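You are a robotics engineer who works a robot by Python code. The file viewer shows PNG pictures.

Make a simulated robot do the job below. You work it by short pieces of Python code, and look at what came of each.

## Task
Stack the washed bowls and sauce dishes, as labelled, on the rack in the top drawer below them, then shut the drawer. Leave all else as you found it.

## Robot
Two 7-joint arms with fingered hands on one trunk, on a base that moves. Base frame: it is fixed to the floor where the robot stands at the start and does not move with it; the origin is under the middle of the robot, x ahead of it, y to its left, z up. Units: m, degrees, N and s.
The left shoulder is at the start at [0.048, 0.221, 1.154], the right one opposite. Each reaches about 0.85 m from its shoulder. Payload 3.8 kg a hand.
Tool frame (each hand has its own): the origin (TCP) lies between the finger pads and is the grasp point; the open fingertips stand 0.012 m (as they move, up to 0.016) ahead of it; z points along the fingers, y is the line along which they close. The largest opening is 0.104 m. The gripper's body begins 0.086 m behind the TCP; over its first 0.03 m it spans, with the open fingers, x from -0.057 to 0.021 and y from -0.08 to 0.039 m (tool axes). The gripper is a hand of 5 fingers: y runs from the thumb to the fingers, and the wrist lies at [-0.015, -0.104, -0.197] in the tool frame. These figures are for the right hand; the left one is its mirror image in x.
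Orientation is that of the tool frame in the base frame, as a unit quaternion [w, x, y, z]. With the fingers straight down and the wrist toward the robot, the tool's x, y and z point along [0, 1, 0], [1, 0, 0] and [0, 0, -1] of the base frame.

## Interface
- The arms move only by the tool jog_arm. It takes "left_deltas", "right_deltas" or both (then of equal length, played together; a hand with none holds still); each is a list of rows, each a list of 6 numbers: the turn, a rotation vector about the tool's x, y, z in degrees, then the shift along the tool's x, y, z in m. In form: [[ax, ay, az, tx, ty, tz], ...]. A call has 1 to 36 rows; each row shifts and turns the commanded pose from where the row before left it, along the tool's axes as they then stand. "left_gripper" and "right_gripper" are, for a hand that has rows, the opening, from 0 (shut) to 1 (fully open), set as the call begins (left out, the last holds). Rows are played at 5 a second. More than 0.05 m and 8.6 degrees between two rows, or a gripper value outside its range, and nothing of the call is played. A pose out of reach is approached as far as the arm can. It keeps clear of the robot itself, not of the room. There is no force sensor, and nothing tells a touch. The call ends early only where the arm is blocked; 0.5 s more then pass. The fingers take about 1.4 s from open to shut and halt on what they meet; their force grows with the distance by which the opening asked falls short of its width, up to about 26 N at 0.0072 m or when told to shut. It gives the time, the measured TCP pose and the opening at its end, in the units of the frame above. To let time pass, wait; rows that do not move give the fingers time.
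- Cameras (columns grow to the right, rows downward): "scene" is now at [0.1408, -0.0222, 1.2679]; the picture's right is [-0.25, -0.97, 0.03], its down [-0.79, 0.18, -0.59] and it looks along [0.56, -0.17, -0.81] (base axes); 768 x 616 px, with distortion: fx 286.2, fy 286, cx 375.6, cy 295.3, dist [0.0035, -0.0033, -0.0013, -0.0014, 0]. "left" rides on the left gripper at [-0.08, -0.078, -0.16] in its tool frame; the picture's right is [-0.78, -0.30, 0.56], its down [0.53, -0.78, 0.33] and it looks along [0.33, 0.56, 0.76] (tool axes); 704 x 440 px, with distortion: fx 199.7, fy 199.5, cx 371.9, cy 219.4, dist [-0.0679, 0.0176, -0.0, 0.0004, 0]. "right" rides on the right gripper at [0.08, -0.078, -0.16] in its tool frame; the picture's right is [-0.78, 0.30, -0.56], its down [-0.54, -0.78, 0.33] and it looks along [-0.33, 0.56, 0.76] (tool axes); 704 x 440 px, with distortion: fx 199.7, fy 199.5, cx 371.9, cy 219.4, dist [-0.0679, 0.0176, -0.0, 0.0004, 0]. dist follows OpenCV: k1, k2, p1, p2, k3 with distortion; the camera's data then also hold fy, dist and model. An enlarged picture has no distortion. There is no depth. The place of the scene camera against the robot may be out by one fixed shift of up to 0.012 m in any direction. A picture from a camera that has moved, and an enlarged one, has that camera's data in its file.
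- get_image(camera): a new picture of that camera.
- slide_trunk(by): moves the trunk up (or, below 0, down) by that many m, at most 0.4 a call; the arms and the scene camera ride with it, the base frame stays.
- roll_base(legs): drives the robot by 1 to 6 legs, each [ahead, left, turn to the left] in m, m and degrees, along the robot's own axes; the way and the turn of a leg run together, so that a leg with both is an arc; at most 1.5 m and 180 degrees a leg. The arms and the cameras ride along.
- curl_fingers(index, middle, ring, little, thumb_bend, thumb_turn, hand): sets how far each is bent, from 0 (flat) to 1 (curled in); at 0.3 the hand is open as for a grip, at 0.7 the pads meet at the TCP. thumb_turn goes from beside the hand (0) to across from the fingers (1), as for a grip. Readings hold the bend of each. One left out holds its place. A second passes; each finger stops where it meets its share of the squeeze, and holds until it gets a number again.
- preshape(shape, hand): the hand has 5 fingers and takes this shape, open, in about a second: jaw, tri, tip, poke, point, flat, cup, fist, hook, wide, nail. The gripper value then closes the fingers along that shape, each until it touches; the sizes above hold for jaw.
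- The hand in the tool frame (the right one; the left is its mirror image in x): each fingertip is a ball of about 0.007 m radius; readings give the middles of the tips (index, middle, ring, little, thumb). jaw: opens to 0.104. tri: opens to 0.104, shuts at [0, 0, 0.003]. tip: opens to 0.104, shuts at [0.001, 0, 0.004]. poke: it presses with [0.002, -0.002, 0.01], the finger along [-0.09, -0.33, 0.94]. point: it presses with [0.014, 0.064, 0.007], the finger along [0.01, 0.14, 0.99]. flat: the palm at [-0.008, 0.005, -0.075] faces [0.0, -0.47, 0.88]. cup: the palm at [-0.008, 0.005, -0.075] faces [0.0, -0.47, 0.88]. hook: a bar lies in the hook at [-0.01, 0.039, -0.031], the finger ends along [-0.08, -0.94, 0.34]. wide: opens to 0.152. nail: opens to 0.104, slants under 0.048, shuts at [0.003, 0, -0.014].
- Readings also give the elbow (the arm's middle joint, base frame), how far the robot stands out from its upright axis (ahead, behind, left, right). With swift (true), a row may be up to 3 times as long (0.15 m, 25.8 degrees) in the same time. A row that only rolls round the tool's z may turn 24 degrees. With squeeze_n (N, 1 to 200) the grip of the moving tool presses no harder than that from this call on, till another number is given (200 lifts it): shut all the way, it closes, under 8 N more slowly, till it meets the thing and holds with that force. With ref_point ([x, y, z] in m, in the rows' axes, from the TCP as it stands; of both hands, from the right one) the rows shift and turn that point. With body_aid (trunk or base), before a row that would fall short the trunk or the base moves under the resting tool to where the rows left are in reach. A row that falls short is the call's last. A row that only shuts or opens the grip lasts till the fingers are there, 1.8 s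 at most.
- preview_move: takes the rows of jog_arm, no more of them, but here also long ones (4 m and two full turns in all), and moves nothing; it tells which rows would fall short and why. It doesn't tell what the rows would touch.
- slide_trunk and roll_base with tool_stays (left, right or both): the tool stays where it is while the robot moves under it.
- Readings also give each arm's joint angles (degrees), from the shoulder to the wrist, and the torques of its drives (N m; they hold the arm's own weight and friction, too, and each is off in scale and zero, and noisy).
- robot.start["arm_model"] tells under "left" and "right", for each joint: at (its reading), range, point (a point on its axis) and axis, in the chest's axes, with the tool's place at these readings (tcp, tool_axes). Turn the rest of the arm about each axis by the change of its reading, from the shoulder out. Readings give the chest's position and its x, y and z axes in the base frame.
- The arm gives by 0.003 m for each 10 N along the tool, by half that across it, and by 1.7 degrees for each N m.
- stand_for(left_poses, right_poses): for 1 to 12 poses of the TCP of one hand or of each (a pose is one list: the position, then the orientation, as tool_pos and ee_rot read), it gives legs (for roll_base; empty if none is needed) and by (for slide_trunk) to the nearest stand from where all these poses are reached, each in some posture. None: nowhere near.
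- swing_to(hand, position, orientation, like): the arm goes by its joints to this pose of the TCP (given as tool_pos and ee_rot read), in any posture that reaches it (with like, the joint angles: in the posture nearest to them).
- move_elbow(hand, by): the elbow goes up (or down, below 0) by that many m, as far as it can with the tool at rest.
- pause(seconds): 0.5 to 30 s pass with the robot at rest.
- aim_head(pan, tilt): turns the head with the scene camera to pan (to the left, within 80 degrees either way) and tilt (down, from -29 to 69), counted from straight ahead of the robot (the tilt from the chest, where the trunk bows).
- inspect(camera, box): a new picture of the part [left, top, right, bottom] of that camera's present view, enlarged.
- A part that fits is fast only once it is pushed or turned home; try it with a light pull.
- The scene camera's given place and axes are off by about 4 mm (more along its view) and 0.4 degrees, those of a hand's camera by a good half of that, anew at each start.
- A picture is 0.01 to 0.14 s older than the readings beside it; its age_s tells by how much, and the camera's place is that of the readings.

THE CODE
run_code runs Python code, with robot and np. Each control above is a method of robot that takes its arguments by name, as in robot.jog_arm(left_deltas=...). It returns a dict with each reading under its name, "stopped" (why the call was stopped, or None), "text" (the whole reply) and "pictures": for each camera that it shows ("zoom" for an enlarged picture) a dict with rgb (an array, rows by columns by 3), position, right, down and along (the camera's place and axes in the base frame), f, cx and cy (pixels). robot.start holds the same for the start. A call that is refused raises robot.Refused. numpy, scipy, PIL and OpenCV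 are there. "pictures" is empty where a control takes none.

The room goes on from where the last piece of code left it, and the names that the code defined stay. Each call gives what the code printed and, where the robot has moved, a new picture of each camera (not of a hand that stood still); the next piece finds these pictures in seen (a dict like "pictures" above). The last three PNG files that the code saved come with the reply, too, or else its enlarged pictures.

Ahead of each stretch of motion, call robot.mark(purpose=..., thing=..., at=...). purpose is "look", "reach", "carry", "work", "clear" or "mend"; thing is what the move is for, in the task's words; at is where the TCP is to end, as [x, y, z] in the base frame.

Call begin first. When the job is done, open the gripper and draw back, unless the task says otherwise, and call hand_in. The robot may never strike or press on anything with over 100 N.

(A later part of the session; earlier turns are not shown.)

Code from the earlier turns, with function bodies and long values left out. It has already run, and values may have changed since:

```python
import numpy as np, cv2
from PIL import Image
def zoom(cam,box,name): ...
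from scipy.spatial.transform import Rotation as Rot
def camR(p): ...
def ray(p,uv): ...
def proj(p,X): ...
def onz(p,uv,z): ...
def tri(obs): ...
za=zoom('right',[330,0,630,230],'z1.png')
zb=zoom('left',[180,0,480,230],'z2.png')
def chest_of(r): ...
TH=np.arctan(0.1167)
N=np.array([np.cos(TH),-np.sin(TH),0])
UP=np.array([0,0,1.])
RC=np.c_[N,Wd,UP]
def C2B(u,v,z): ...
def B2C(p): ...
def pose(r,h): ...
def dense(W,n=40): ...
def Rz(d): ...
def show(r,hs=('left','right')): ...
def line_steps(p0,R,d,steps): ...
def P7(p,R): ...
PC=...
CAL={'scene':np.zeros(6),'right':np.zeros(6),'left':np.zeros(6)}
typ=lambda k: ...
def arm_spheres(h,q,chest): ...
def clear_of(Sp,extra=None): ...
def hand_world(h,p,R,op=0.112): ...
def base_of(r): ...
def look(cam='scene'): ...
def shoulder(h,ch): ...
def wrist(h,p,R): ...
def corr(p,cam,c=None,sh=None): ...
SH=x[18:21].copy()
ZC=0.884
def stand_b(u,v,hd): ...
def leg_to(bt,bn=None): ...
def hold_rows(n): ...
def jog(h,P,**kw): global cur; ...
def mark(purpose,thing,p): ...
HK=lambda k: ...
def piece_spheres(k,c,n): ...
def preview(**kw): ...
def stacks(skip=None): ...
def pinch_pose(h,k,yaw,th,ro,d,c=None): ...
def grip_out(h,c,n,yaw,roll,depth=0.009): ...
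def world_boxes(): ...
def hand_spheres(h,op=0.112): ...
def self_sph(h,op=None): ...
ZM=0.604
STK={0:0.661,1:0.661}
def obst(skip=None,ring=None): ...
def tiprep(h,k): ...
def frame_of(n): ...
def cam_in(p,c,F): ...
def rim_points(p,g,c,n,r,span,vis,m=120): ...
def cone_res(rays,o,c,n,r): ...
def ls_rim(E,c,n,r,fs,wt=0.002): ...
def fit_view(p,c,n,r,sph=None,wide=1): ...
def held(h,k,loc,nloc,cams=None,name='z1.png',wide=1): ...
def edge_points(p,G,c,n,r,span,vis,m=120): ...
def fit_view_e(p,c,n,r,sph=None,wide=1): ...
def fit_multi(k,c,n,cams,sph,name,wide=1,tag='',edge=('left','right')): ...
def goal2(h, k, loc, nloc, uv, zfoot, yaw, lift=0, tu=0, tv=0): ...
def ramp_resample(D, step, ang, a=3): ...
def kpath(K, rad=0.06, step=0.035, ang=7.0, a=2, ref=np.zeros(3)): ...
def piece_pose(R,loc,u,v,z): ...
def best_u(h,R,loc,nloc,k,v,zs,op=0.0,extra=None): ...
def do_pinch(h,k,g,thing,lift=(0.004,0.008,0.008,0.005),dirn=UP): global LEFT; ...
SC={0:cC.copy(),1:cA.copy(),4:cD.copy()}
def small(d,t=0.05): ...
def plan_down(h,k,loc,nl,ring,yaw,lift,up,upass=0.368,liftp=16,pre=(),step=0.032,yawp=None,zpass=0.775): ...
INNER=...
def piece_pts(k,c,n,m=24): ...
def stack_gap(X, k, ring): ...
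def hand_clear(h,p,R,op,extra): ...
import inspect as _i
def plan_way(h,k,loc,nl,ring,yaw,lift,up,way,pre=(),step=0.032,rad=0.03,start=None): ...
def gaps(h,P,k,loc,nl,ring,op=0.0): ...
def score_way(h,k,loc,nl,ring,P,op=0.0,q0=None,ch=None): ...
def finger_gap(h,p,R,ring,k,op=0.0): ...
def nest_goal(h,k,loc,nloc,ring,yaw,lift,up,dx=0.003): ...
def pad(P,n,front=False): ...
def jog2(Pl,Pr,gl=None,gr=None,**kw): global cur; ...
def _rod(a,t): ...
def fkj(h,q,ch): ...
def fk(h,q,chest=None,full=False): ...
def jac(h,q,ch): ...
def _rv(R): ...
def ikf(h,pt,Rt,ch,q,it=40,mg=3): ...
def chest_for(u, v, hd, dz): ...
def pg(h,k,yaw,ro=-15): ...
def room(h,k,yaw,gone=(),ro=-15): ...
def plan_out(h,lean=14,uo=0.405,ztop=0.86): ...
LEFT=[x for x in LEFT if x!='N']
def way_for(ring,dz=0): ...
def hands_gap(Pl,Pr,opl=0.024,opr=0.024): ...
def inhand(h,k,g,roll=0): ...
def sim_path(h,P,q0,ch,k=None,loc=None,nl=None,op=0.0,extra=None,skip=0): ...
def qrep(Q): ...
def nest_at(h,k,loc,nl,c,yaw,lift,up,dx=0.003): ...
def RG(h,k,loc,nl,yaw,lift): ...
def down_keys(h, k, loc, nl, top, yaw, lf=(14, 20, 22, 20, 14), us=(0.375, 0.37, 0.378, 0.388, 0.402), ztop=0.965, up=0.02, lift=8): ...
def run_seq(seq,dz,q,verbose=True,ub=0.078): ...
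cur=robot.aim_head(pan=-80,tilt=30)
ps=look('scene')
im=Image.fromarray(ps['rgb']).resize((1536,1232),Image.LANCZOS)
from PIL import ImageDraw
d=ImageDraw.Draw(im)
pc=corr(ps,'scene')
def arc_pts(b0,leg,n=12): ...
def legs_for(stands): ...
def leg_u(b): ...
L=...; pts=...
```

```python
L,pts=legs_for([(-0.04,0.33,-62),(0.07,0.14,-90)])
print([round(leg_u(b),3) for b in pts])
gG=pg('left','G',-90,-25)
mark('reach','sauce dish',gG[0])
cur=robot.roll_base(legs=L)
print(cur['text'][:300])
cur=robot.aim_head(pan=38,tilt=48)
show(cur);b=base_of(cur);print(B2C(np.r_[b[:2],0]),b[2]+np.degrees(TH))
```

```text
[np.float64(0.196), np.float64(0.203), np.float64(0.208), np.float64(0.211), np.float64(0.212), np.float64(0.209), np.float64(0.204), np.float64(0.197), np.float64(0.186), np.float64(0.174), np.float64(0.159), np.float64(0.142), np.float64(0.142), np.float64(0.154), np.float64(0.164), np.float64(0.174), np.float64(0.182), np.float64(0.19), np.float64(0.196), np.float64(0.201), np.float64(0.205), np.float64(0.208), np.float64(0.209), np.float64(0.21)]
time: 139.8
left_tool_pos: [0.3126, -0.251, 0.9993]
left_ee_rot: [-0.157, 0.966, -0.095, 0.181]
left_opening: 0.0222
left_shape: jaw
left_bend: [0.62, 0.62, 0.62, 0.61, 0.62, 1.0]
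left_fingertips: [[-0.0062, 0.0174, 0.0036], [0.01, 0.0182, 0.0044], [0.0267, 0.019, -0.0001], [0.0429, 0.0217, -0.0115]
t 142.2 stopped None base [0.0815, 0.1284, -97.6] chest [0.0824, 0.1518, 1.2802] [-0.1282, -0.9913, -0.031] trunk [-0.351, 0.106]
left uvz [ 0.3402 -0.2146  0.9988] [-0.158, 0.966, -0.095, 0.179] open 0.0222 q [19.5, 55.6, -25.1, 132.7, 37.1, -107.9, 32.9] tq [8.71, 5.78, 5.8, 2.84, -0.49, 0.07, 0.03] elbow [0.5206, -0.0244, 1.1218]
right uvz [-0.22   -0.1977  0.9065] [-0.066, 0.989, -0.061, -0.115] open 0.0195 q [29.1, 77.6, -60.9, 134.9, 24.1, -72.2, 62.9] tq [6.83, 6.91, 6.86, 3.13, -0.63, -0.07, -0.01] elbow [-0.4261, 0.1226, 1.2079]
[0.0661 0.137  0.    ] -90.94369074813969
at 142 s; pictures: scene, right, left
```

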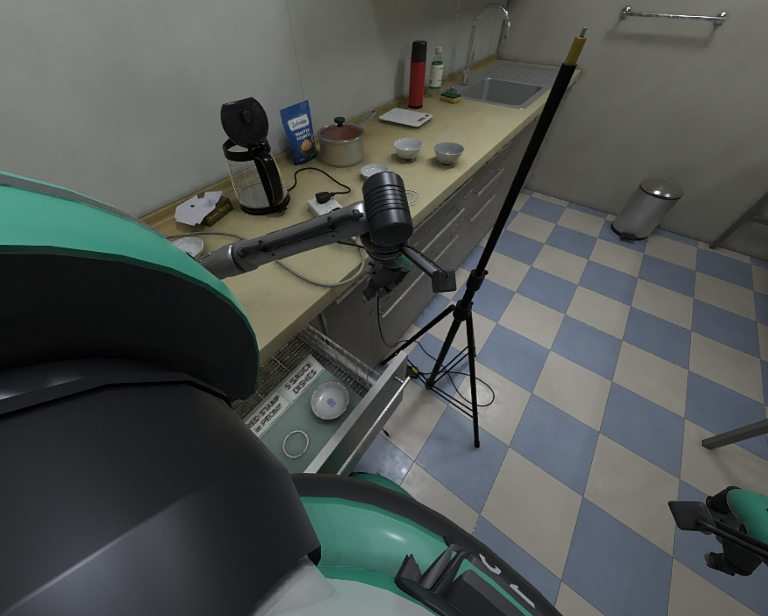

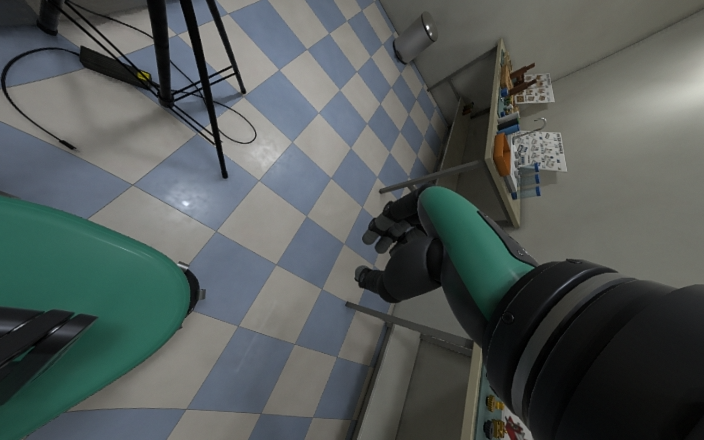

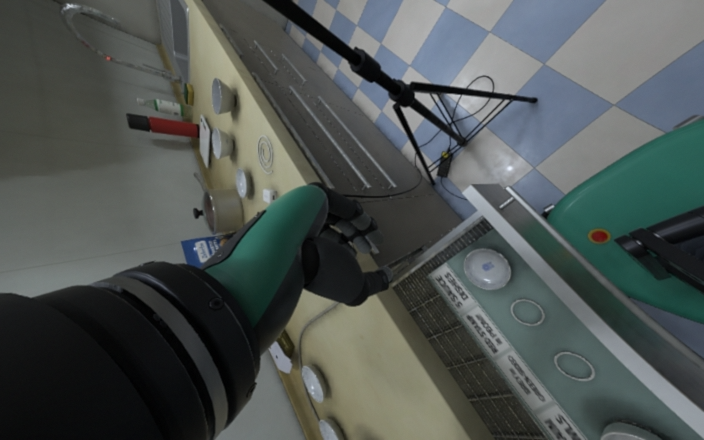

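```python
print('D map',B2C(SC[4]))
fit_multi('D',SC[4],UP,['left','scene'],self_sph('left'),'z1.png',2,'D')
print('G map',B2C(PC['G']))
fit_multi('G',PC['G'],UP,['left'],self_sph('left'),'z2.png',2,'G')
V1={c:corr(look(c),c) for c in('scene','left','right')}
za=corr(zoom('scene',[360,270,560,470],'a.png'),'scene'); zb=corr(zoom('right',[20,0,300,200],'b.png'),'right')
print(za['rgb'].shape,zb['rgb'].shape)
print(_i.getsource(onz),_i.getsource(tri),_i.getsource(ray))
```

```text
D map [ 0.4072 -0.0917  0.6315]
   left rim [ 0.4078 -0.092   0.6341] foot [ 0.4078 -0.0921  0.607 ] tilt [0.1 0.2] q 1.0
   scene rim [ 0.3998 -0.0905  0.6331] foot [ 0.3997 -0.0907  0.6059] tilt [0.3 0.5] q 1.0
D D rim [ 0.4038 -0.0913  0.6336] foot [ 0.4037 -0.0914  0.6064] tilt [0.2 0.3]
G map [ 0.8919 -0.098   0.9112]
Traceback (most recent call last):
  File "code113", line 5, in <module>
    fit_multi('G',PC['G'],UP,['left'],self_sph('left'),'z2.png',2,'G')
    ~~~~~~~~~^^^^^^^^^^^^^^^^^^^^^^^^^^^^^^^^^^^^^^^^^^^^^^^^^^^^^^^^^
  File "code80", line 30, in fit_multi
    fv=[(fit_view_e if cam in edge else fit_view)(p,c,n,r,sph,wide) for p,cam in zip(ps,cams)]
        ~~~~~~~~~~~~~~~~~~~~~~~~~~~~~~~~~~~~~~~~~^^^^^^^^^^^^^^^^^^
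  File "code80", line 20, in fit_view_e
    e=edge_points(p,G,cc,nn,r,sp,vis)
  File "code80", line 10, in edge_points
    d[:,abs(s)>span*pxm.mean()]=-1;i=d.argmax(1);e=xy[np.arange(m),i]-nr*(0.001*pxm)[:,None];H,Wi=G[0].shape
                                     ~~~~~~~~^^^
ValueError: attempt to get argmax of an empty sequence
at 142 s; pictures: z1.png
```

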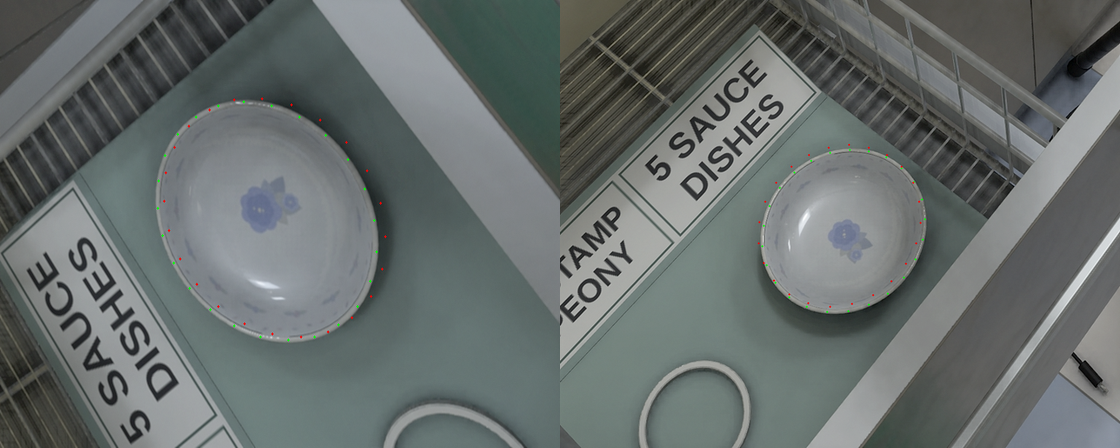

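```python
def corr(p,cam,c=None,sh=None):
    c=CAL[cam] if c is None else c
    R=camR(p).T; U,_,Vt=np.linalg.svd(R); R=U@Vt
    R2=R@Rot.from_rotvec(np.radians(c[3:])).as_matrix()
    q=dict(p); q['position']=np.array(p['position'])+R@c[:3]; q['right'],q['down'],q['along']=R2.T
    if cam=='scene': q['position']=q['position']+(SH if sh is None else sh)
    return q
fit_multi('D',SC[4],UP,['left','scene'],self_sph('left'),'z1.png',2,'D')
V1={c:corr(look(c),c) for c in('scene','left','right')}
za=corr(zoom('scene',[340,280,560,456],'a.png'),'scene'); zb=corr(zoom('right',[0,0,320,200],'b.png'),'right'); zc=corr(zoom('left',[350,50,580,194],'c.png'),'left')
print(za['rgb'].shape,zb['rgb'].shape,zc['rgb'].shape)
```

```text
left rim [ 0.4077 -0.0921  0.6343] foot [ 0.4077 -0.0922  0.6071] tilt [0.2 0.2] q 1.0
   scene rim [ 0.4065 -0.0927  0.6331] foot [ 0.4064 -0.0929  0.6059] tilt [0.3 0.5] q 0.99
D D rim [ 0.4071 -0.0924  0.6337] foot [ 0.407  -0.0926  0.6065] tilt [0.2 0.4]
(614, 768, 3) (442, 704, 3) (442, 704, 3)
at 142 s; pictures: a.png, b.png, c.png
```

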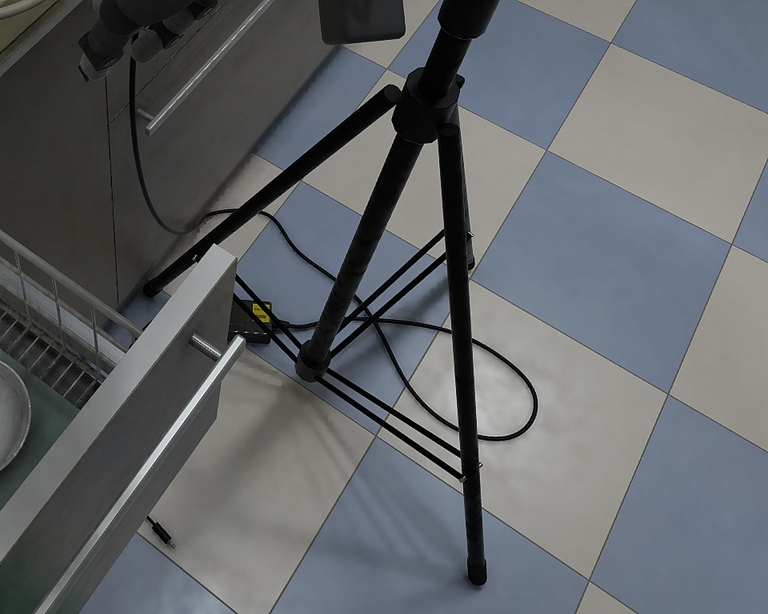

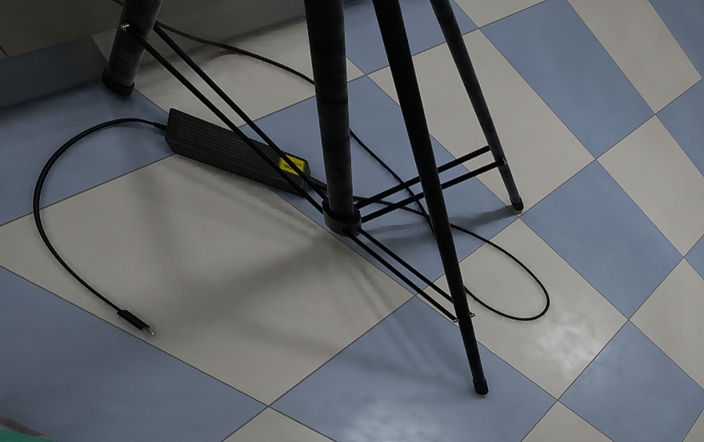

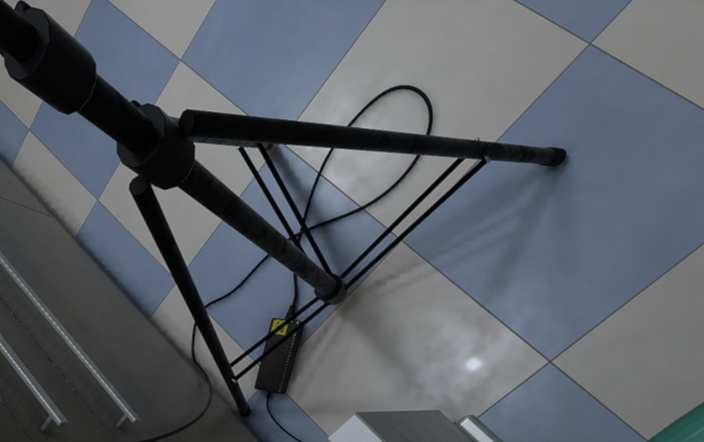

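```python
print('footA',B2C(tri([(za,(478,578)),(zb,(481,390)),(zc,(560,157))])[0]))
print('footB',B2C(tri([(za,(470,268)),(zb,(518,208))])[0]))
print('footC',B2C(tri([(za,(149,292)),(zb,(118,88)),(zc,(246,412))])[0]))
print('hub',B2C(tri([(za,(310,365)),(zb,(343,217)),(zc,(333,290))])[0]))
print('loop',B2C(onz(za,(537,405),0)),B2C(onz(za,(500,440),0)),'plug',B2C(onz(za,(172,545),0)))
print('table1 leg',B2C(onz(V1['right'],(380,191),0)),B2C(onz(V1['scene'],(704,445),0)),'table2 leg',B2C(onz(V1['right'],(347,304),0)),'bin',B2C(onz(V1['scene'],(628,235),0)))
for z in(0.8,):print('t1 corner',B2C(onz(V1['right'],(484,160),z)),B2C(onz(V1['right'],(500,38),z)),'t2',B2C(onz(V1['right'],(475,345),z)))
print('pole top dir',[B2C(onz(V1['scene'],(584,30),z)).round(2) for z in(1.3,1.35,1.4)])
print(cur['stands out'])
```

```text
footA [-0.0162 -0.4447  0.0199]
footB [ 0.174  -0.8354  0.0261]
footC [ 0.5491 -0.5195  0.0041]
hub [ 0.2842 -0.5378  0.076 ]
loop [ 0.0082 -0.7096  0.    ] [ 0.0295 -0.6327  0.    ] plug [ 0.3117 -0.2514  0.    ]
table1 leg [-0.8083 -1.0551  0.    ] [-0.8081 -1.0483  0.    ] table2 leg [-0.9412 -0.2236  0.    ] bin [-0.3133 -2.5065  0.    ]
t1 corner [-0.6945 -0.9173  0.8   ] [-0.7265 -2.5573  0.8   ] t2 [-0.8315 -0.2152  0.8   ]
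pole top dir [array([ 0.26, -0.81,  1.3 ]), array([ 0.19, -0.37,  1.35]), array([0.12, 0.07, 1.4 ])]
[0.42, 0.376, 0.533, 0.571]
at 142 s; pictures: none, as the robot has not moved
```

```python
SC[4]=C2B(0.4075,-0.092,0.632)
ch=chest_of(cur);h='left';print(B2C(shoulder(h,ch)))
for k,yaw,ro in(('G',-90,-22),('G',-90,-27),('G',-120,-22),('G',-135,-15),('G',-150,-15),('F',-80,-28),('F',-90,-28),('F',-110,-28),('F',-130,-25),('E',-30,-15),('E',0,-15),('B',-90,-15),('B',-60,-15)):
    g=pg(h,k,yaw,ro);d=np.linalg.norm(wrist(h,*g)-shoulder(h,ch))
    Sx=hand_world(h,*g,0.024)
    print(k,yaw,ro,'d %.3f'%d,room(h,k,yaw,'G' if k!='G' else '',ro),'low %.4f'%((Sx[:,2]-Sx[:,3]).min()-ZC))
print(B2C(PC['F']),B2C(PC['G']))
zoom('left',[260,330,400,440],'a.png');
```

```text
[0.2848 0.1178 1.2792]
G -90 -22 d 0.614 (0.118, 'F') low 0.0006
G -90 -27 d 0.600 (0.118, 'F') low 0.0002
G -120 -22 d 0.603 (0.116, 'B') low 0.0006
G -135 -15 d 0.623 (0.114, 'F') low 0.0011
G -150 -15 d 0.625 (0.109, 'B') low 0.0011
F -80 -28 d 0.612 (0.074, 'B') low 0.0001
F -90 -28 d 0.607 (0.067, 'B') low 0.0001
F -110 -28 d 0.604 (0.066, 'B') low 0.0001
F -130 -25 d 0.619 (0.057, 'B') low 0.0003
E -30 -15 d 0.497 (0.031, 'B') low 0.0011
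E 0 -15 d 0.517 (0.025, 'I') low 0.0011
B -90 -15 d 0.481 (0.072, 'F') low 0.0273
B -60 -15 d 0.508 (0.042, 'F') low 0.0273
[0.9431 0.0484 0.9112] [ 0.8919 -0.098   0.9112]
at 142 s; pictures: a.png
```

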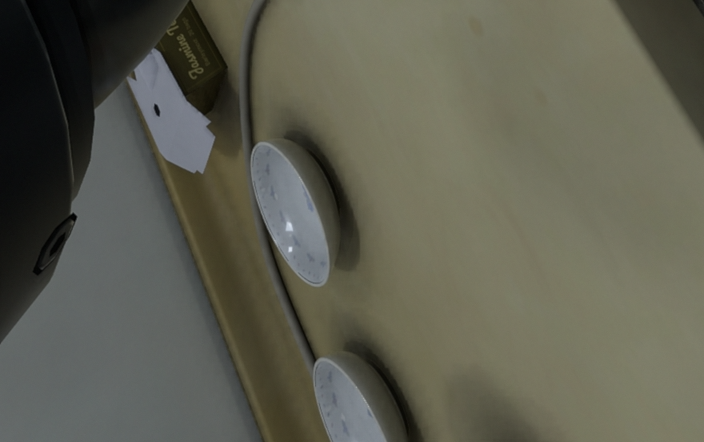

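```python
ps=V1['scene']
print('cord',[B2C(onz(ps,x,ZC+0.004)).round(3) for x in((276,262),(300,277),(330,285),(355,278),(363,255))])
pl=V1['left'];print([B2C(onz(pl,x,ZC+0.004)).round(3) for x in((335,303),(315,315),(303,333),(299,355),(303,385))])
def best_release(h,k,loc,nl,ring,yaw,lfs=(3,6,9,12,15,18),mg=0.0005):
    for lf in lfs:
        best=None
        for dx in np.arange(-0.002,0.0081,0.001):
            for up in np.arange(0.008,0.035,0.0005):
                p,R=nest_goal(h,k,loc,nl,ring,yaw,lf,up,dx)
                a=stack_gap(piece_pts(k,p+R@loc,R@nl),k,ring)
                if a<mg: continue
                f=finger_gap(h,p,R,ring,k,0.002)
                if f>=0.001:
                    if best is None or up<best[0]: best=(round(float(up),4),round(float(dx),4),round(a,4),round(f,4))
                    break
        print('lift',lf,'up,dx,gap,fgap',best)
g=pg('left','G',-120,-22);loc,nl=inhand('left','G',g)
best_release('left','G',loc,nl,4,-30)
```

```text
cord [array([ 0.676, -0.226,  0.888]), array([ 0.584, -0.225,  0.888]), array([ 0.505, -0.25 ,  0.888]), array([ 0.471, -0.304,  0.888]), array([ 0.509, -0.382,  0.888])]
[array([ 0.622, -0.228,  0.888]), array([ 0.732, -0.24 ,  0.888]), array([ 0.851, -0.225,  0.888]), array([ 0.955, -0.181,  0.888]), array([ 1.04 , -0.095,  0.888])]
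lift 3 up,dx,gap,fgap (0.014, 0.006, 0.0008, 0.0017)
lift 6 up,dx,gap,fgap (0.0115, 0.006, 0.0006, 0.0017)
lift 9 up,dx,gap,fgap (0.0115, 0.007, 0.0005, 0.0037)
lift 12 up,dx,gap,fgap (0.013, 0.004, 0.0008, 0.0048)
lift 15 up,dx,gap,fgap (0.014, 0.004, 0.0007, 0.008)
lift 18 up,dx,gap,fgap (0.015, 0.005, 0.0007, 0.0118)
at 142 s; pictures: none, as the robot has not moved
```

```python
def opt_down(h,k,loc,nl,top,yaw,up,lift,dx=0.003,ring=None,first=False):
    # per level: tilt and u of the piece with most room
    v=top[1];z=top[2];Hh=HK(k);ex=stacks(ring);K=[];ms=[]
    zs=[0.90,max(0.80,z+Hh+0.06),z+Hh+0.03,z+Hh+0.004,z+up+(Hh-up)*0.5]
    for i,zz in enumerate(zs):
        best=None
        for lf in np.arange(4,31,2):
            R=RG(h,k,loc,nl,yaw,lf)
            for u in np.arange(0.35,0.4151,0.004):
                p,_=piece_pose(R,loc,u,v,zz);c=p+R@loc;n=R@nl
                m=min(min(clear_of(hand_world(h,p,R,0.0),ex).values()),min(clear_of(piece_spheres(k,c,n),ex).values()),0.03)
                if i>=2 and not first:
                    sg=stack_gap(piece_pts(k,c,n),k,ring);m=min(m,sg*(2.5 if i<4 else 4))
                s=m-0.0003*lf-0.03*abs(u-top[0])*(i>=2)-0.05*abs(u-0.375)*(i<2)
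                if best is None or s>best[0]: best=(s,lf,u,m)
        K.append((zz,best[1],round(best[2],3),round(best[3],3)))
    return K
ch=chest_of(cur)
g=pg('left','G',-115,-23);loc,nl=inhand('left','G',g)
for yd in(-10,-25,-40):
    print(yd,[tuple(np.round(x,3).tolist()) for x in opt_down('left','G',loc,nl,B2C(SC[4]),yd,0.0145,7,ring=4)])
```

```text
-10 [(0.9, 4.0, 0.374, 0.03), (0.8, 10.0, 0.362, 0.03), (0.689, 4.0, 0.406, 0.03), (0.663, 18.0, 0.41, 0.03), (0.653, 14.0, 0.414, 0.027)]
-25 [(0.9, 4.0, 0.374, 0.03), (0.8, 6.0, 0.362, 0.03), (0.689, 14.0, 0.41, 0.027), (0.663, 20.0, 0.414, 0.019), (0.653, 20.0, 0.41, 0.015)]
-40 [(0.9, 4.0, 0.374, 0.03), (0.8, 4.0, 0.37, 0.03), (0.689, 10.0, 0.414, 0.01), (0.663, 14.0, 0.414, 0.001), (0.653, 16.0, 0.414, -0.001)]
at 142 s; pictures: none, as the robot has not moved
```

```python
def dkeys(h,k,loc,nl,top,yaw,L,upass,up,lift,dx=0.003,ztop=None):
    v=top[1];z=top[2];Hh=HK(k);ut=top[0]
    ztop=ztop or (ZC+Hh+0.025)
    lv=[(ztop,max(lift,L*0.6),upass+0.005),(max(0.81,z+Hh+0.075),L,upass),(z+Hh+0.03,L,upass+(ut-upass)*(0.3 if typ(k)!=1 else 0.6)),(z+Hh+0.002,L,upass+(ut-upass)*(0.55 if typ(k)!=1 else 0.85)),(z+up+(Hh-up)*0.45,(L+lift)/2-0.5,upass+(ut-upass)*(0.87 if typ(k)!=1 else 1.0))]
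    return [piece_pose(RG(h,k,loc,nl,yaw,l),loc,u,v,zz) for zz,l,u in lv]+[nest_at(h,k,loc,nl,top,yaw,lift,up,dx)]
def best_down(h,k,loc,nl,ring,up,lift,dx=0.003,yaws=(0,-10,-20,-30,-40),top=None,first=False,verbose=True):
    top=B2C(SC[ring]) if top is None else top;ex=stacks(ring);res=[]
    for yaw in yaws:
        for L in(8,14,20,26,31):
            for upass in(0.365,0.378,0.39):
                K=dkeys(h,k,loc,nl,top,yaw,L,upass,up,lift,dx);D=dense(K,3);m={}
                for i,(p,R) in enumerate(D):
                    c=p+R@loc;n=R@nl
                    for pre_,cl in(('h.',clear_of(hand_world(h,p,R,0.0),ex)),('p.',clear_of(piece_spheres(k,c,n),ex))):
                        for kk,v in cl.items(): m[pre_+kk]=min(m.get(pre_+kk,9),v)
                    if not first and 6<=i<=12: m['stack']=min(m.get('stack',9),round(stack_gap(piece_pts(k,c,n),k,ring)*(3 if i<11 else 5),3))
                kk=min(m,key=m.get);res.append((round(min(m[kk],0.028)-0.0002*L,4),yaw,L,upass,kk,m[kk]))
    res.sort(reverse=True)
    if verbose: print(res[:4])
    return res[0][1:4]
yd,Lf,upass=best_down('left','G',loc,nl,4,0.0145,7,0.004)
D=dkeys('left','G',loc,nl,B2C(SC[4]),yd,Lf,upass,0.0145,7,0.004)
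Kc=[(g[0]+UP*0.03-N*0.005,g[1]),piece_pose(RG('left','G',loc,nl,-70,3),loc,0.62,-0.11,0.96)]+D
Pc=kpath(Kc,step=0.036,ref=loc,rad=0.04)
for q0 in([17,84,-43,46,104,-39,-55],[50,85,-80,46,104,-39,-55],[80,80,-110,46,104,-39,-55],[60,70,-60,46,70,-50,-75],[45,65,-30,46,60,-60,-75]):
    q,e=ikf('left',*g,ch,q0);Q,b,er=sim_path('left',Pc,q,ch,'G',loc,nl,extra=stacks(4))
    print(q.round(),B2C(fk('left',q,ch,True)[2][3]).round(2),qrep(Q),'e %.4f'%er,{a:x for a,x in b.items() if x<0.03},Q[-1].round())
Kr=[pose(cur,'left'),(g[0]+UP*0.06-N*0.04,g[1]),(g[0]-g[1][:,2]*0.025+UP*0.012,g[1])]
Pr=kpath(Kr,step=0.045)
Q,b,er=sim_path('left',Pr,cur['left_joint angles'],ch,op=0.024,extra=obst('G'));print(qrep(Q),er,Q[-1].round())
```

```text
[(0.0132, 0, 14, 0.365, 'stack', 0.016), (0.0132, -10, 14, 0.365, 'stack', 0.016), (0.0124, -10, 8, 0.365, 'h.counter', 0.014), (0.0114, 0, 8, 0.365, 'h.counter', 0.013)]
[  9.  86. -40.  42. 132. -44. -99.] [0.57 0.09 1.24] q4 49..117 q6 -41..3 q1 -60..2 q2 94..143 q7 -98..61 e 0.2140 {'h.counter': 0.019} [-60. 144. -26. 112. 161.  -3.  60.]
[  43.   87.  -80.   42.  140.  -43. -101.] [0.57 0.08 1.25] q4 49..129 q6 -106..-29 q1 20..45 q2 53..110 q7 -95..133 e 0.0002 {'h.counter': 0.019} [ 20.  53. -69.  78.  43. -76. 120.]
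[  70.   87. -110.   42.  144.  -42. -102.] [0.57 0.08 1.25] q4 49..129 q6 -102..-37 q1 44..76 q2 53..107 q7 -94..140 e 0.0002 {'h.counter': 0.019} [  45.   54. -105.   78.   57.  -66.  129.]
[  32.   87.  -67.   42.  138.  -43. -100.] [0.57 0.08 1.25] q4 49..129 q6 -112..-20 q1 -6..32 q2 48..119 q7 -95..127 e 0.0002 {'h.counter': 0.019} [  7.  48. -48.  78.  32. -81. 113.]
[ -6.  84. -19.  42. 124. -46. -96.] [0.57 0.09 1.23] q4 49..118 q6 -40..3 q1 -60..-12 q2 97..143 q7 -102..60 e 0.2145 {'h.counter': 0.019} [-60. 144. -26. 113. 162.  -2.  59.]
q4 52..133 q6 -107..-60 q1 -41..19 q2 54..77 q7 -85..32 0.00017098006897624067 [-22.  70.  32.  52.  84. -61. -85.]
at 142 s; pictures: none, as the robot has not moved
```

```python
OTHER={'kettle':(np.array([0.87,-0.39]),0.10,1.23),'khandle':(np.array([0.77,-0.39]),0.04,1.12),'strip':(np.array([0.65,-0.42]),0.10,0.945),'tea':(np.array([1.0,-0.27]),0.08,0.94),'noodles':(np.array([0.64,0.48]),0.10,0.92),'pole':(np.array([0.24,-0.56]),0.05,1.4)}
def swing_check(h,q0,q1,ch,op=0.024,extra=None,n=15):
    best={};T=[]
    for s in np.linspace(0,1,n):
        q=np.array(q0)*(1-s)+np.array(q1)*s;p,R=fk(h,q,ch);T.append(B2C(p).round(2).tolist())
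        for pre_,cl in(('h.',clear_of(hand_world(h,p,R,op),extra)),('a.',clear_of(arm_spheres(h,q,ch),extra))):
            for kk,v in cl.items(): best[pre_+kk]=min(best.get(pre_+kk,9),v)
    print(T[::2],{a:x for a,x in best.items() if x<0.08})
gG=g;hov=(g[0]-g[1][:,2]*0.03+UP*0.04,g[1])
qh,e=ikf('left',*hov,ch,[62,87,-103,50,140,-45,-95]);print(qh.round(),e,B2C(hov[0]))
swing_check('left',cur['left_joint angles'],qh,ch,extra={**obst(),**OTHER})
print(P7(hov))
```

```text
[ 73.  98. -95.  57. 119. -48. -86.] 3.390879652209304e-06 [ 0.8561 -0.1438  0.9721]
[[0.34, -0.21, 1.0], [0.37, -0.22, 0.96], [0.42, -0.23, 0.94], [0.48, -0.23, 0.92], [0.55, -0.23, 0.92], [0.64, -0.22, 0.93], [0.74, -0.2, 0.94], [0.86, -0.14, 0.97]] {'h.counter': 0.01, 'h.G': 0.044, 'h.kettle': 0.062, 'h.khandle': 0.078, 'h.strip': 0.023, 'h.tea': 0.079}
Traceback (most recent call last):
  File "code121", line 13, in <module>
    print(P7(hov))
          ~~^^^^^
TypeError: P7() missing 1 required positional argument: 'R'
at 142 s; pictures: none, as the robot has not moved
```

```python
hov=(g[0]-g[1][:,2]*0.05+UP*0.075,g[1])
qh,e=ikf('left',*hov,ch,[68,95,-98,55,120,-48,-88]);print(qh.round(),e,B2C(hov[0]))
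swing_check('left',cur['left_joint angles'],qh,ch,extra={**obst(),**OTHER})
Pd=kpath([hov,(g[0]-g[1][:,2]*0.025+UP*0.012,g[1]),g],step=0.03)
Q,b,er=sim_path('left',Pd,qh,ch,op=0.024,extra=obst('G'));print(qrep(Q),er,Q[-1].round())
```

```text
[ 75. 102. -87.  63. 109. -55. -79.] 4.141449661529059e-06 [ 0.8463 -0.1462  1.0244]
[[0.34, -0.21, 1.0], [0.38, -0.23, 0.98], [0.43, -0.24, 0.96], [0.5, -0.24, 0.96], [0.57, -0.24, 0.97], [0.66, -0.23, 0.98], [0.75, -0.2, 1.0], [0.85, -0.15, 1.02]] {'h.counter': 0.051, 'h.kettle': 0.061, 'h.khandle': 0.075, 'h.strip': 0.038}
q4 41..63 q6 -55..-42 q1 67..75 q2 87..102 q7 -102..-79 0.00019116346731667562 [  68.   87. -108.   42.  144.  -42. -102.]
at 142 s; pictures: none, as the robot has not moved
```

```python
mark('reach','sauce dish',gG[0])
x=P7(*hov)
cur=robot.swing_to(hand='left',position=x[:3],orientation=x[3:],like=[float(a) for a in qh])
show(cur,['left'])
print(B2C(PC['G']))
c2,n2=fit_multi('G',PC['G'],UP,['left'],self_sph('left'),'z1.png',1,'G')
```

```text
t 145.6 stopped None base [0.0815, 0.1284, -97.6] chest [0.0833, 0.1507, 1.2769] [-0.1282, -0.9912, -0.0329] trunk [-0.351, 0.106]
left uvz [ 0.8465 -0.1464  1.0254] [-0.11, 0.919, -0.297, 0.235] open 0.0222 q [69.3, 102.6, -82.4, 63.7, 111.2, -54.9, -79.2] tq [3.37, 6.33, 7.16, -1.49, 0.19, 0.47, 0.09] elbow [0.5902, 0.0746, 1.2929]
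[ 0.8919 -0.098   0.9112]
   left rim [ 0.8928 -0.098   0.911 ] foot [ 0.8928 -0.0981  0.8839] tilt [0.1 0. ] q 1.0
G G rim [ 0.8928 -0.098   0.911 ] foot [ 0.8928 -0.0981  0.8839] tilt [0.1 0. ]
at 146 s; pictures: scene, left, z1.png
```

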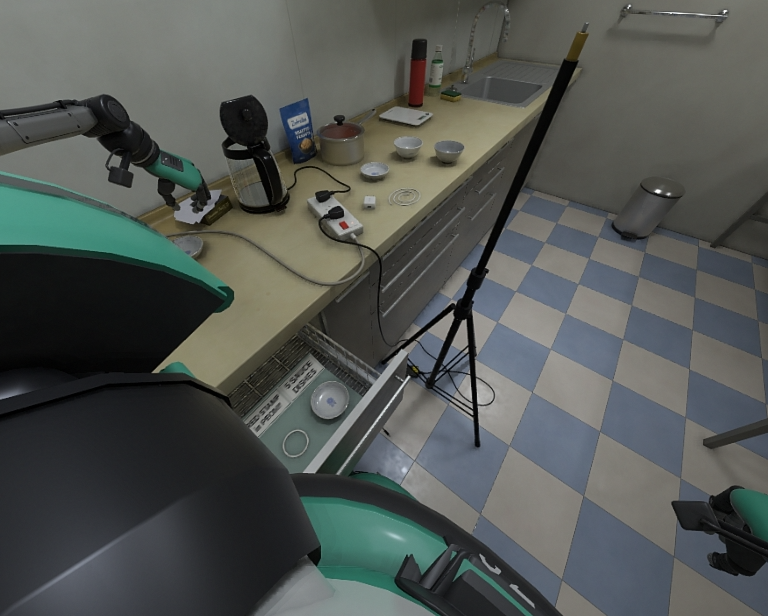

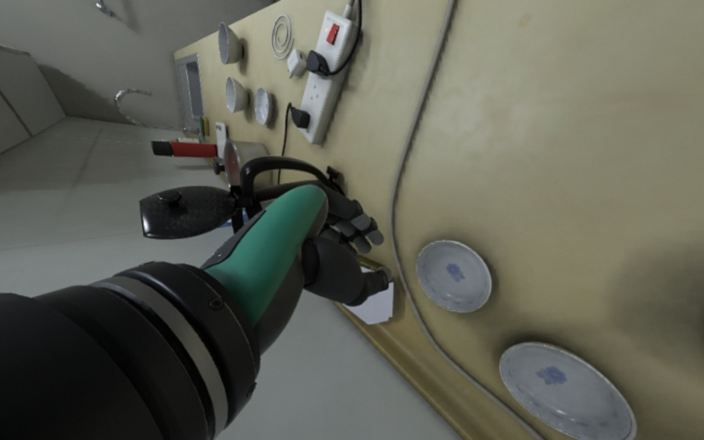

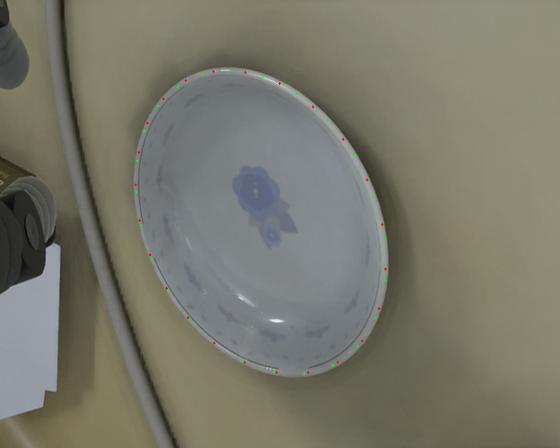

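```python
NAME={'G':'sauce dish','F':'sauce dish','E':'sauce dish','P':'sauce dish','B':'peony bowl','M':'red stamp bowl','H':'plain bowl','I':'plain bowl','L':'plain bowl','J':'bowl with blue flower','Q':'bowl with blue flower','K':'green-sided bowl','R':'grey bowl'}
def pick(h,k,g,back=-0.15,step=0.028,extra=None):
    global LEFT
    Pd=kpath([pose(cur,h),(g[0]-g[1][:,2]*0.025+UP*0.012,g[1]),g],step=step,a=3,rad=0.03)
    Q,b,er=sim_path(h,Pd,cur[h+'_joint angles'],chest_of(cur),op=0.024,extra={**obst(k),**(extra or {})})
    print(len(Pd),qrep(Q),{a:x for a,x in b.items() if x<0.03})
    assert preview(**{h:Pd})
    mark('reach',NAME[k],g[0]); jog(h,Pd); tiprep(h,k)
    p0,R0=pose(cur,h); err=p0-g[0]; print('err',B2C(err).round(4))
    assert np.linalg.norm(err)<0.004 and not cur['stopped']
    loc=R0.T@(PC[k]-p0); nl=R0.T@UP
    jog(h,hold_rows(1),g=0,squeeze_n=200); tiprep(h,k)
    LEFT=[x for x in LEFT if x!=k]
    d=UP+back*N; P=line_steps(*pose(cur,h),d/np.linalg.norm(d),(0.004,0.009,0.012,0.01))
    mark('carry',NAME[k],P[-1][0]); jog(h,P)
    return held(h,k,loc,nl,cams=[h],name='z2.png',wide=2)
PC['G']=C2B(0.8926,-0.098,0.9112)
gG=pg('left','G',-115,-23)
loc,nl=pick('left','G',gG)
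show(cur,['left'])
```

```text
9 q4 42..63 q6 -54..-42 q1 63..69 q2 87..102 q7 -101..-79 {'h.counter': 0.001}
open 0.0222 dz [-0.0184 -0.0135 -0.0038  0.0111 -0.0029] r [0.0623 0.0654 0.0729 0.0844 0.0285]
err [-0.0001 -0.0005 -0.0021]
open 0.0 dz [-0.014  -0.0082  0.002   0.0178 -0.0065] r [0.0507 0.0544 0.0589 0.0698 0.0386]
   left rim [ 0.8822 -0.0956  0.9357] foot [ 0.8822 -0.1024  0.9094] tilt [ 0.1 14.5] q 0.94
held G rim [ 0.8822 -0.0956  0.9357] foot [ 0.8822 -0.1024  0.9094] tilt [ 0.1 14.5]
   loc [-0.0113 -0.0435  0.0154] change [-0.0087  0.0037  0.0062] 14.5
t 150.2 stopped None base [0.0815, 0.1284, -97.6] chest [0.0834, 0.1506, 1.2769] [-0.1282, -0.9912, -0.033] trunk [-0.351, 0.106]
left uvz [ 0.8663 -0.1402  0.9384] [-0.11, 0.919, -0.296, 0.234] open 0.0005 q [65.6, 93.9, -95.6, 50.6, 129.8, -44.9, -93.2] tq [5.19, 7.75, 5.79, -3.19, 0.38, 0.32, -0.02] elbow [0.5862, 0.0358, 1.2694]
at 150 s; pictures: scene, left, z2.png
```

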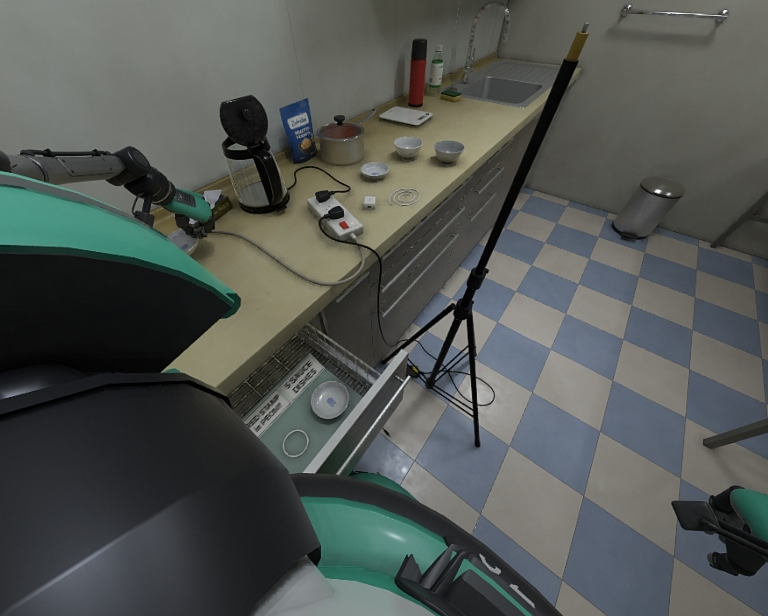

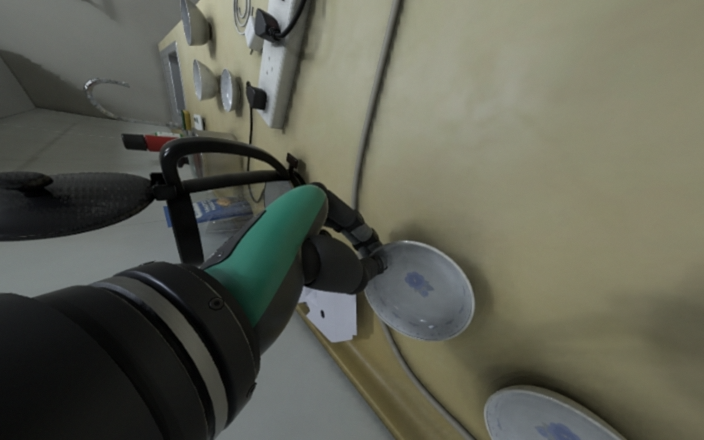

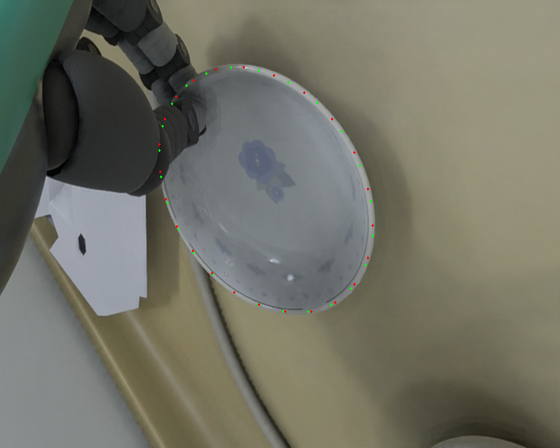

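```python
best_release('left','G',loc,nl,4,-40,lfs=(6,9,12,15))
for lift in(8,11):
    print(lift,best_down('left','G',loc,nl,4,0.0145,lift,0.003,yaws=(-10,-25,-40,-55,-70)))
```

```text
lift 6 up,dx,gap,fgap (0.016, 0.008, 0.0023, 0.0011)
lift 9 up,dx,gap,fgap (0.0135, 0.008, 0.002, 0.0011)
lift 12 up,dx,gap,fgap (0.013, 0.007, 0.0008, 0.0014)
lift 15 up,dx,gap,fgap (0.014, 0.004, 0.0007, 0.0027)
[(0.005, -10, 20, 0.365, 'h.counter', 0.009), (0.0038, -10, 31, 0.39, 'stack', 0.01), (0.0038, -10, 26, 0.378, 'h.counter', 0.009), (0.0022, -10, 14, 0.365, 'h.counter', 0.005)]
8 (-10, 20, 0.365)
[(0.005, -10, 20, 0.365, 'h.counter', 0.009), (0.0038, -10, 26, 0.378, 'h.counter', 0.009), (0.0028, -10, 31, 0.39, 'stack', 0.009), (0.0022, -10, 14, 0.365, 'h.counter', 0.005)]
11 (-10, 20, 0.365)
at 150 s; pictures: none, as the robot has not moved
```

```python
def eval_keys(h,k,loc,nl,ring,K,first=False):
    ex=stacks(ring);m={}
    for i,(p,R) in enumerate(dense(K,3)):
        c=p+R@loc;n=R@nl;Sx=hand_world(h,p,R,0.0)
        for pre_,cl in(('h.',clear_of(Sx[:-5],ex)),('c.',clear_of(Sx[-5:],ex)),('p.',clear_of(piece_spheres(k,c,n),ex))):
            for kk,v in cl.items():
                if v<m.get(pre_+kk,(0.03,))[0]: m[pre_+kk]=(v,i)
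    return m
for yaw in(10,0,-10,-20,-30,-40,-55):
    for L in(14,22):
        K=dkeys('left','G',loc,nl,B2C(SC[4]),yaw,L,0.37,0.0145,11,0.004)
        print(yaw,L,eval_keys('left','G',loc,nl,4,K),B2C(wrist('left',*K[-1])).round(3))
```

```text
10 14 {'h.counter': (0.003, 4)} [ 0.434 -0.129  0.864]
10 22 {'h.counter': (0.01, 5)} [ 0.434 -0.129  0.864]
0 14 {'h.counter': (0.0, 4)} [ 0.427 -0.133  0.864]
0 22 {'h.counter': (0.008, 5)} [ 0.427 -0.133  0.864]
-10 14 {'h.counter': (0.001, 4), 'h.railR': (0.023, 15)} [ 0.419 -0.136  0.864]
-10 22 {'h.counter': (0.008, 5), 'h.railR': (0.023, 15)} [ 0.419 -0.136  0.864]
-20 14 {'h.counter': (0.005, 4), 'h.railR': (0.009, 13)} [ 0.412 -0.137  0.864]
-20 22 {'h.counter': (0.012, 5), 'c.face': (0.022, 6), 'h.railR': (0.009, 15)} [ 0.412 -0.137  0.864]
-30 14 {'h.counter': (0.012, 4), 'h.railR': (-0.004, 15), 'c.face': (0.023, 6)} [ 0.404 -0.137  0.864]
-30 22 {'h.counter': (0.017, 5), 'c.face': (0.004, 6), 'h.railR': (-0.004, 15)} [ 0.404 -0.137  0.864]
-40 14 {'h.counter': (0.021, 5), 'h.railR': (-0.014, 15), 'c.face': (0.006, 6)} [ 0.396 -0.136  0.864]
-40 22 {'h.counter': (0.025, 5), 'h.railR': (-0.014, 15), 'c.face': (-0.01, 6)} [ 0.396 -0.136  0.864]
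-55 14 {'h.railR': (-0.021, 11), 'c.face': (-0.014, 7)} [ 0.385 -0.132  0.864]
-55 22 {'h.railR': (-0.021, 14), 'c.face': (-0.026, 7), 'c.bar': (0.018, 8)} [ 0.385 -0.132  0.864]
at 150 s; pictures: none, as the robot has not moved
```

```python
def _clr(X,r,ex):
    # X (...,n,3) in uvz, r (n,): least gap to the furniture and the other stacks
    m=np.full(X.shape[:-2],9.)
    for lo,hi in world_boxes().values():
        d=np.maximum(np.array(lo)-X,X-np.array(hi));o=np.linalg.norm(np.maximum(d,0),axis=-1)+np.minimum(d.max(-1),0)
        m=np.minimum(m,(o-r).min(-1))
    for c,rr,top in ex.values():
        dr=np.linalg.norm(X[...,:2]-c,axis=-1)-rr;dz=X[...,2]-top
        m=np.minimum(m,(np.where((dr>0)&(dz>0),np.hypot(dr,dz),np.maximum(dr,dz))-r+0.008).min(-1))
    return m
def _sg(X,k,c):
    r=np.linalg.norm(X[...,:2]-c[:2],axis=-1);d=c[2]-X[...,2];I=INNER[typ(k)];Pq=np.stack([r,d],-1);best=np.full(r.shape,9.)
    for a,b in zip(I[:-1],I[1:]):
        t=np.clip(((Pq-a)@(b-a))/((b-a)@(b-a)),0,1);best=np.minimum(best,np.linalg.norm(Pq-a-t[...,None]*(b-a),axis=-1))
    under=(d>np.interp(r,I[::-1,0],I[::-1,1],right=-0.001))&(r<I[0,0]+0.002)
    return np.where(under,-best,best).min(-1)
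def dp_down(h,k,loc,nl,ring,yaw,g,kb=None,ztop=None,nested=True,op=0.0):
    # g: last pose. gives key poses from over the gap down to g, and the least gap
    cg=B2C(g[0]+g[1]@loc);ng=B2C(g[1]@nl);e=B2C(Rz(yaw)@N);lg=np.degrees(np.arctan2(-(ng@e),ng[2]))
    ztop=ztop or ZC+HK(k)+0.025;ex=stacks(ring)
    zs=[cg[2]+0.009]
    while zs[-1]<ztop-0.015: zs.append(zs[-1]+min(0.03,0.009+0.004*len(zs)))
    zs[-1]=ztop
    Ls=np.arange(0,35,2.);Us=np.arange(0.35,0.4201,0.0025);C=np.zeros((len(zs),len(Ls),len(Us)));M=C.copy()
    for j,l in enumerate(Ls):
        R=RG(h,k,loc,nl,yaw,l);Sx=np.r_[hand_world(h,-R@loc,R,op),piece_spheres(k,np.zeros(3),R@nl)];X0=Sx[:,:3]@RC
        off=np.array([[[u,cg[1],z] for u in Us] for z in zs])
        m=_clr(X0[None,None]+off[:,:,None],Sx[:,3],ex);M[:,j]=m;C[:,j]=12*np.exp(np.minimum(-m/0.007,8))
        if nested:
            Xp=piece_pts(k,np.zeros(3),R@nl,16)@RC;s=_sg(Xp[None,None]+off[:,:,None],kb or k,B2C(SC[ring]));C[:,j]+=6*np.exp(np.minimum(-s/0.0025,8))
        else:
            zf=off[:,:,2]-HK(k)-ZM; C[:,j]+=np.where(zf<0.02,((off[:,:,0]-cg[0]+np.sin(np.radians(l-lg))*HK(k)*e[0])/0.004)**2+((l-lg)/5)**2,0)
        C[:,j]+=0.004*l
    LL,UU=[a.ravel() for a in np.meshgrid(Ls,Us,indexing='ij')];zp=cg[2]
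    acc=None;back=[]
    for i,z in enumerate(zs):
        dz=z-zp;zp=z
        if i==0: acc=0.012/dz*(((UU-cg[0])/0.014)**2+((LL-lg)/9)**2)+C[0].ravel();continue
        T=0.012/dz*(((UU[:,None]-UU[None])/0.014)**2+((LL[:,None]-LL[None])/9)**2)+acc[None]
        back.append(T.argmin(1));acc=T.min(1)+C[i].ravel()*min(dz/0.015,1.5)
    s=int((acc+((UU-0.385)/0.02)**2+((LL-8)/12)**2).argmin());idx=[s]
    for bk in back[::-1]: idx.append(int(bk[idx[-1]]))
    prof=np.array([(z,LL[s],UU[s],M[i].ravel()[s]) for (i,z),s in zip(list(enumerate(zs))[::-1],idx)])
    sm=prof.copy();sm[1:-1,1:3]=0.25*prof[:-2,1:3]+0.5*prof[1:-1,1:3]+0.25*prof[2:,1:3]
    K=[piece_pose(RG(h,k,loc,nl,yaw,l),loc,u,cg[1],z) for z,l,u,_ in sm]+[g]
    return K,float(acc.min()),prof
for yaw in(10,0,-10,-15,-20):
    g=nest_goal('left','G',loc,nl,4,yaw,11,0.0145,0.004)
    K,c,prof=dp_down('left','G',loc,nl,4,yaw,g)
    print(yaw,round(c,2),prof[:,3].min().round(3),eval_keys('left','G',loc,nl,4,K))
print(prof.round(3))
```

```text
10 5.24 0.027 {'h.counter': (0.023, 36)}
0 5.21 0.027 {'h.counter': (0.024, 23)}
-10 5.66 0.024 {'p.railF': (0.029, 18), 'h.counter': (0.023, 22), 'c.face': (0.029, 23), 'h.railR': (0.023, 36)}
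-15 6.81 0.017 {'p.railF': (0.029, 18), 'h.counter': (0.022, 22), 'c.face': (0.026, 23), 'h.railR': (0.016, 35)}
-20 9.03 0.012 {'p.railF': (0.028, 18), 'h.counter': (0.021, 22), 'c.face': (0.022, 24), 'h.railR': (0.009, 36)}
[[ 0.936 10.     0.38   0.06 ]
 [ 0.911 14.     0.375  0.047]
 [ 0.881 18.     0.37   0.037]
 [ 0.851 22.     0.365  0.035]
 [ 0.821 24.     0.365  0.034]
 [ 0.791 26.     0.368  0.034]
 [ 0.761 26.     0.372  0.029]
 [ 0.732 24.     0.372  0.026]
 [ 0.706 20.     0.385  0.025]
 [ 0.686 20.     0.395  0.027]
 [ 0.668 22.     0.405  0.019]
 [ 0.656 18.     0.41   0.012]]
at 150 s; pictures: none, as the robot has not moved
```

```python
def carry_plan(h,k,loc,nl,ring,yaw,lift,up,dx,mids,kb=None,g=None,nested=True,step=0.036,ang=7.5):
    g=g or nest_goal(h,k,loc,nl,ring,yaw,lift,up,dx)
    K,c,prof=dp_down(h,k,loc,nl,ring,yaw,g,kb=kb,nested=nested)
    Km=[piece_pose(RG(h,k,loc,nl,y,l),loc,u,v,z) for u,v,z,y,l in mids]
    # the way over the counter is rounded; the descent is kept as found
    A=kpath([pose(cur,h)]+Km+K[:2],ref=loc,step=0.006,ang=1.2,a=0,rad=0.06)
    P=ramp_resample(A+K[2:],step,ang,3)
    Q,b,er=sim_path(h,P,cur[h+'_joint angles'],chest_of(cur),k,loc,nl,extra={**obst(None,ring),**OTHER})
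    print(len(P)-1,'rows',qrep(Q),'e %.4f'%er,{a:x for a,x in b.items() if x<0.03},Q[-1].round())
    if nested: print('  gaps',[round(stack_gap(piece_pts(k,p+R@loc,R@nl),kb or k,ring),4) for p,R in P[-5:]],round(finger_gap(h,*g,ring,kb or k,0.002),4))
    return P,g,min(b.values()),er
P,g,m,er=carry_plan('left','G',loc,nl,4,-5,11,0.0145,0.004,[(0.66,-0.10,0.975,-70,10),(0.42,-0.095,0.975,-15,10)])
print(preview(left=P))
```

```text
26 rows q4 49..133 q6 -96..-40 q1 34..65 q2 60..109 q7 -93..133 e 0.0001 {'h.counter': 0.024, 'a.counter': 0.026, 'p.counter': 0.018} [ 34.  61. -91.  84.  49. -58. 115.]
  gaps [0.0436, 0.0214, 0.0101, 0.0055, 0.0025] 0.0
True
at 150 s; pictures: scene
```

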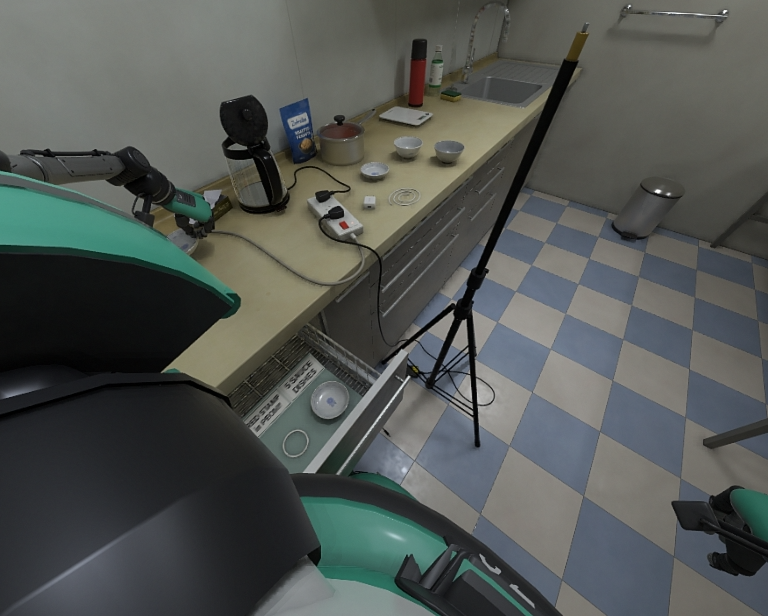

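```python
P,g,m,er=carry_plan('left','G',loc,nl,4,-5,11,0.0158,0.004,[(0.66,-0.10,0.975,-70,10),(0.42,-0.095,0.975,-15,10)])
mark('carry','sauce dish',g[0]); jog('left',P)
show(cur,['left']); print(B2C(g[0]))
l2,n2=held('left','G',loc,nl,wide=2)
```

```text
26 rows q4 49..133 q6 -96..-40 q1 34..65 q2 61..109 q7 -93..133 e 0.0001 {'h.counter': 0.023, 'a.counter': 0.026, 'p.counter': 0.018} [ 34.  61. -91.  84.  49. -58. 115.]
  gaps [0.0467, 0.0237, 0.0107, 0.0069, 0.0032] 0.0012
t 156.7 stopped None base [0.0815, 0.1284, -97.6] chest [0.0853, 0.1498, 1.28] [-0.1282, -0.9913, -0.0307] trunk [-0.351, 0.106]
left uvz [ 0.4566 -0.0952  0.6486] [-0.24, 0.807, 0.54, 0.011] open 0.0 q [38.3, 60.5, -97.5, 83.5, 50.4, -56.3, 116.7] tq [7.31, 6.66, 3.52, 1.09, -0.15, -0.41, 0.03] elbow [0.521, -0.0419, 1.1423]
[ 0.4562 -0.0963  0.6482]
   left rim [ 0.4104 -0.0998  0.65  ] foot [ 0.4152 -0.1     0.6232] tilt [-10.1   0.4] q 0.83
   scene rim [ 0.4112 -0.0967  0.6475] foot [ 0.415  -0.0971  0.6206] tilt [-7.9  1. ] q 0.81
held G rim [ 0.4108 -0.0982  0.6487] foot [ 0.4151 -0.0986  0.6219] tilt [-9.   0.7]
   loc [-0.0171 -0.0409  0.0118] change [-0.0058  0.0026 -0.0036] 2.0
at 157 s; pictures: scene, left, z1.png
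```

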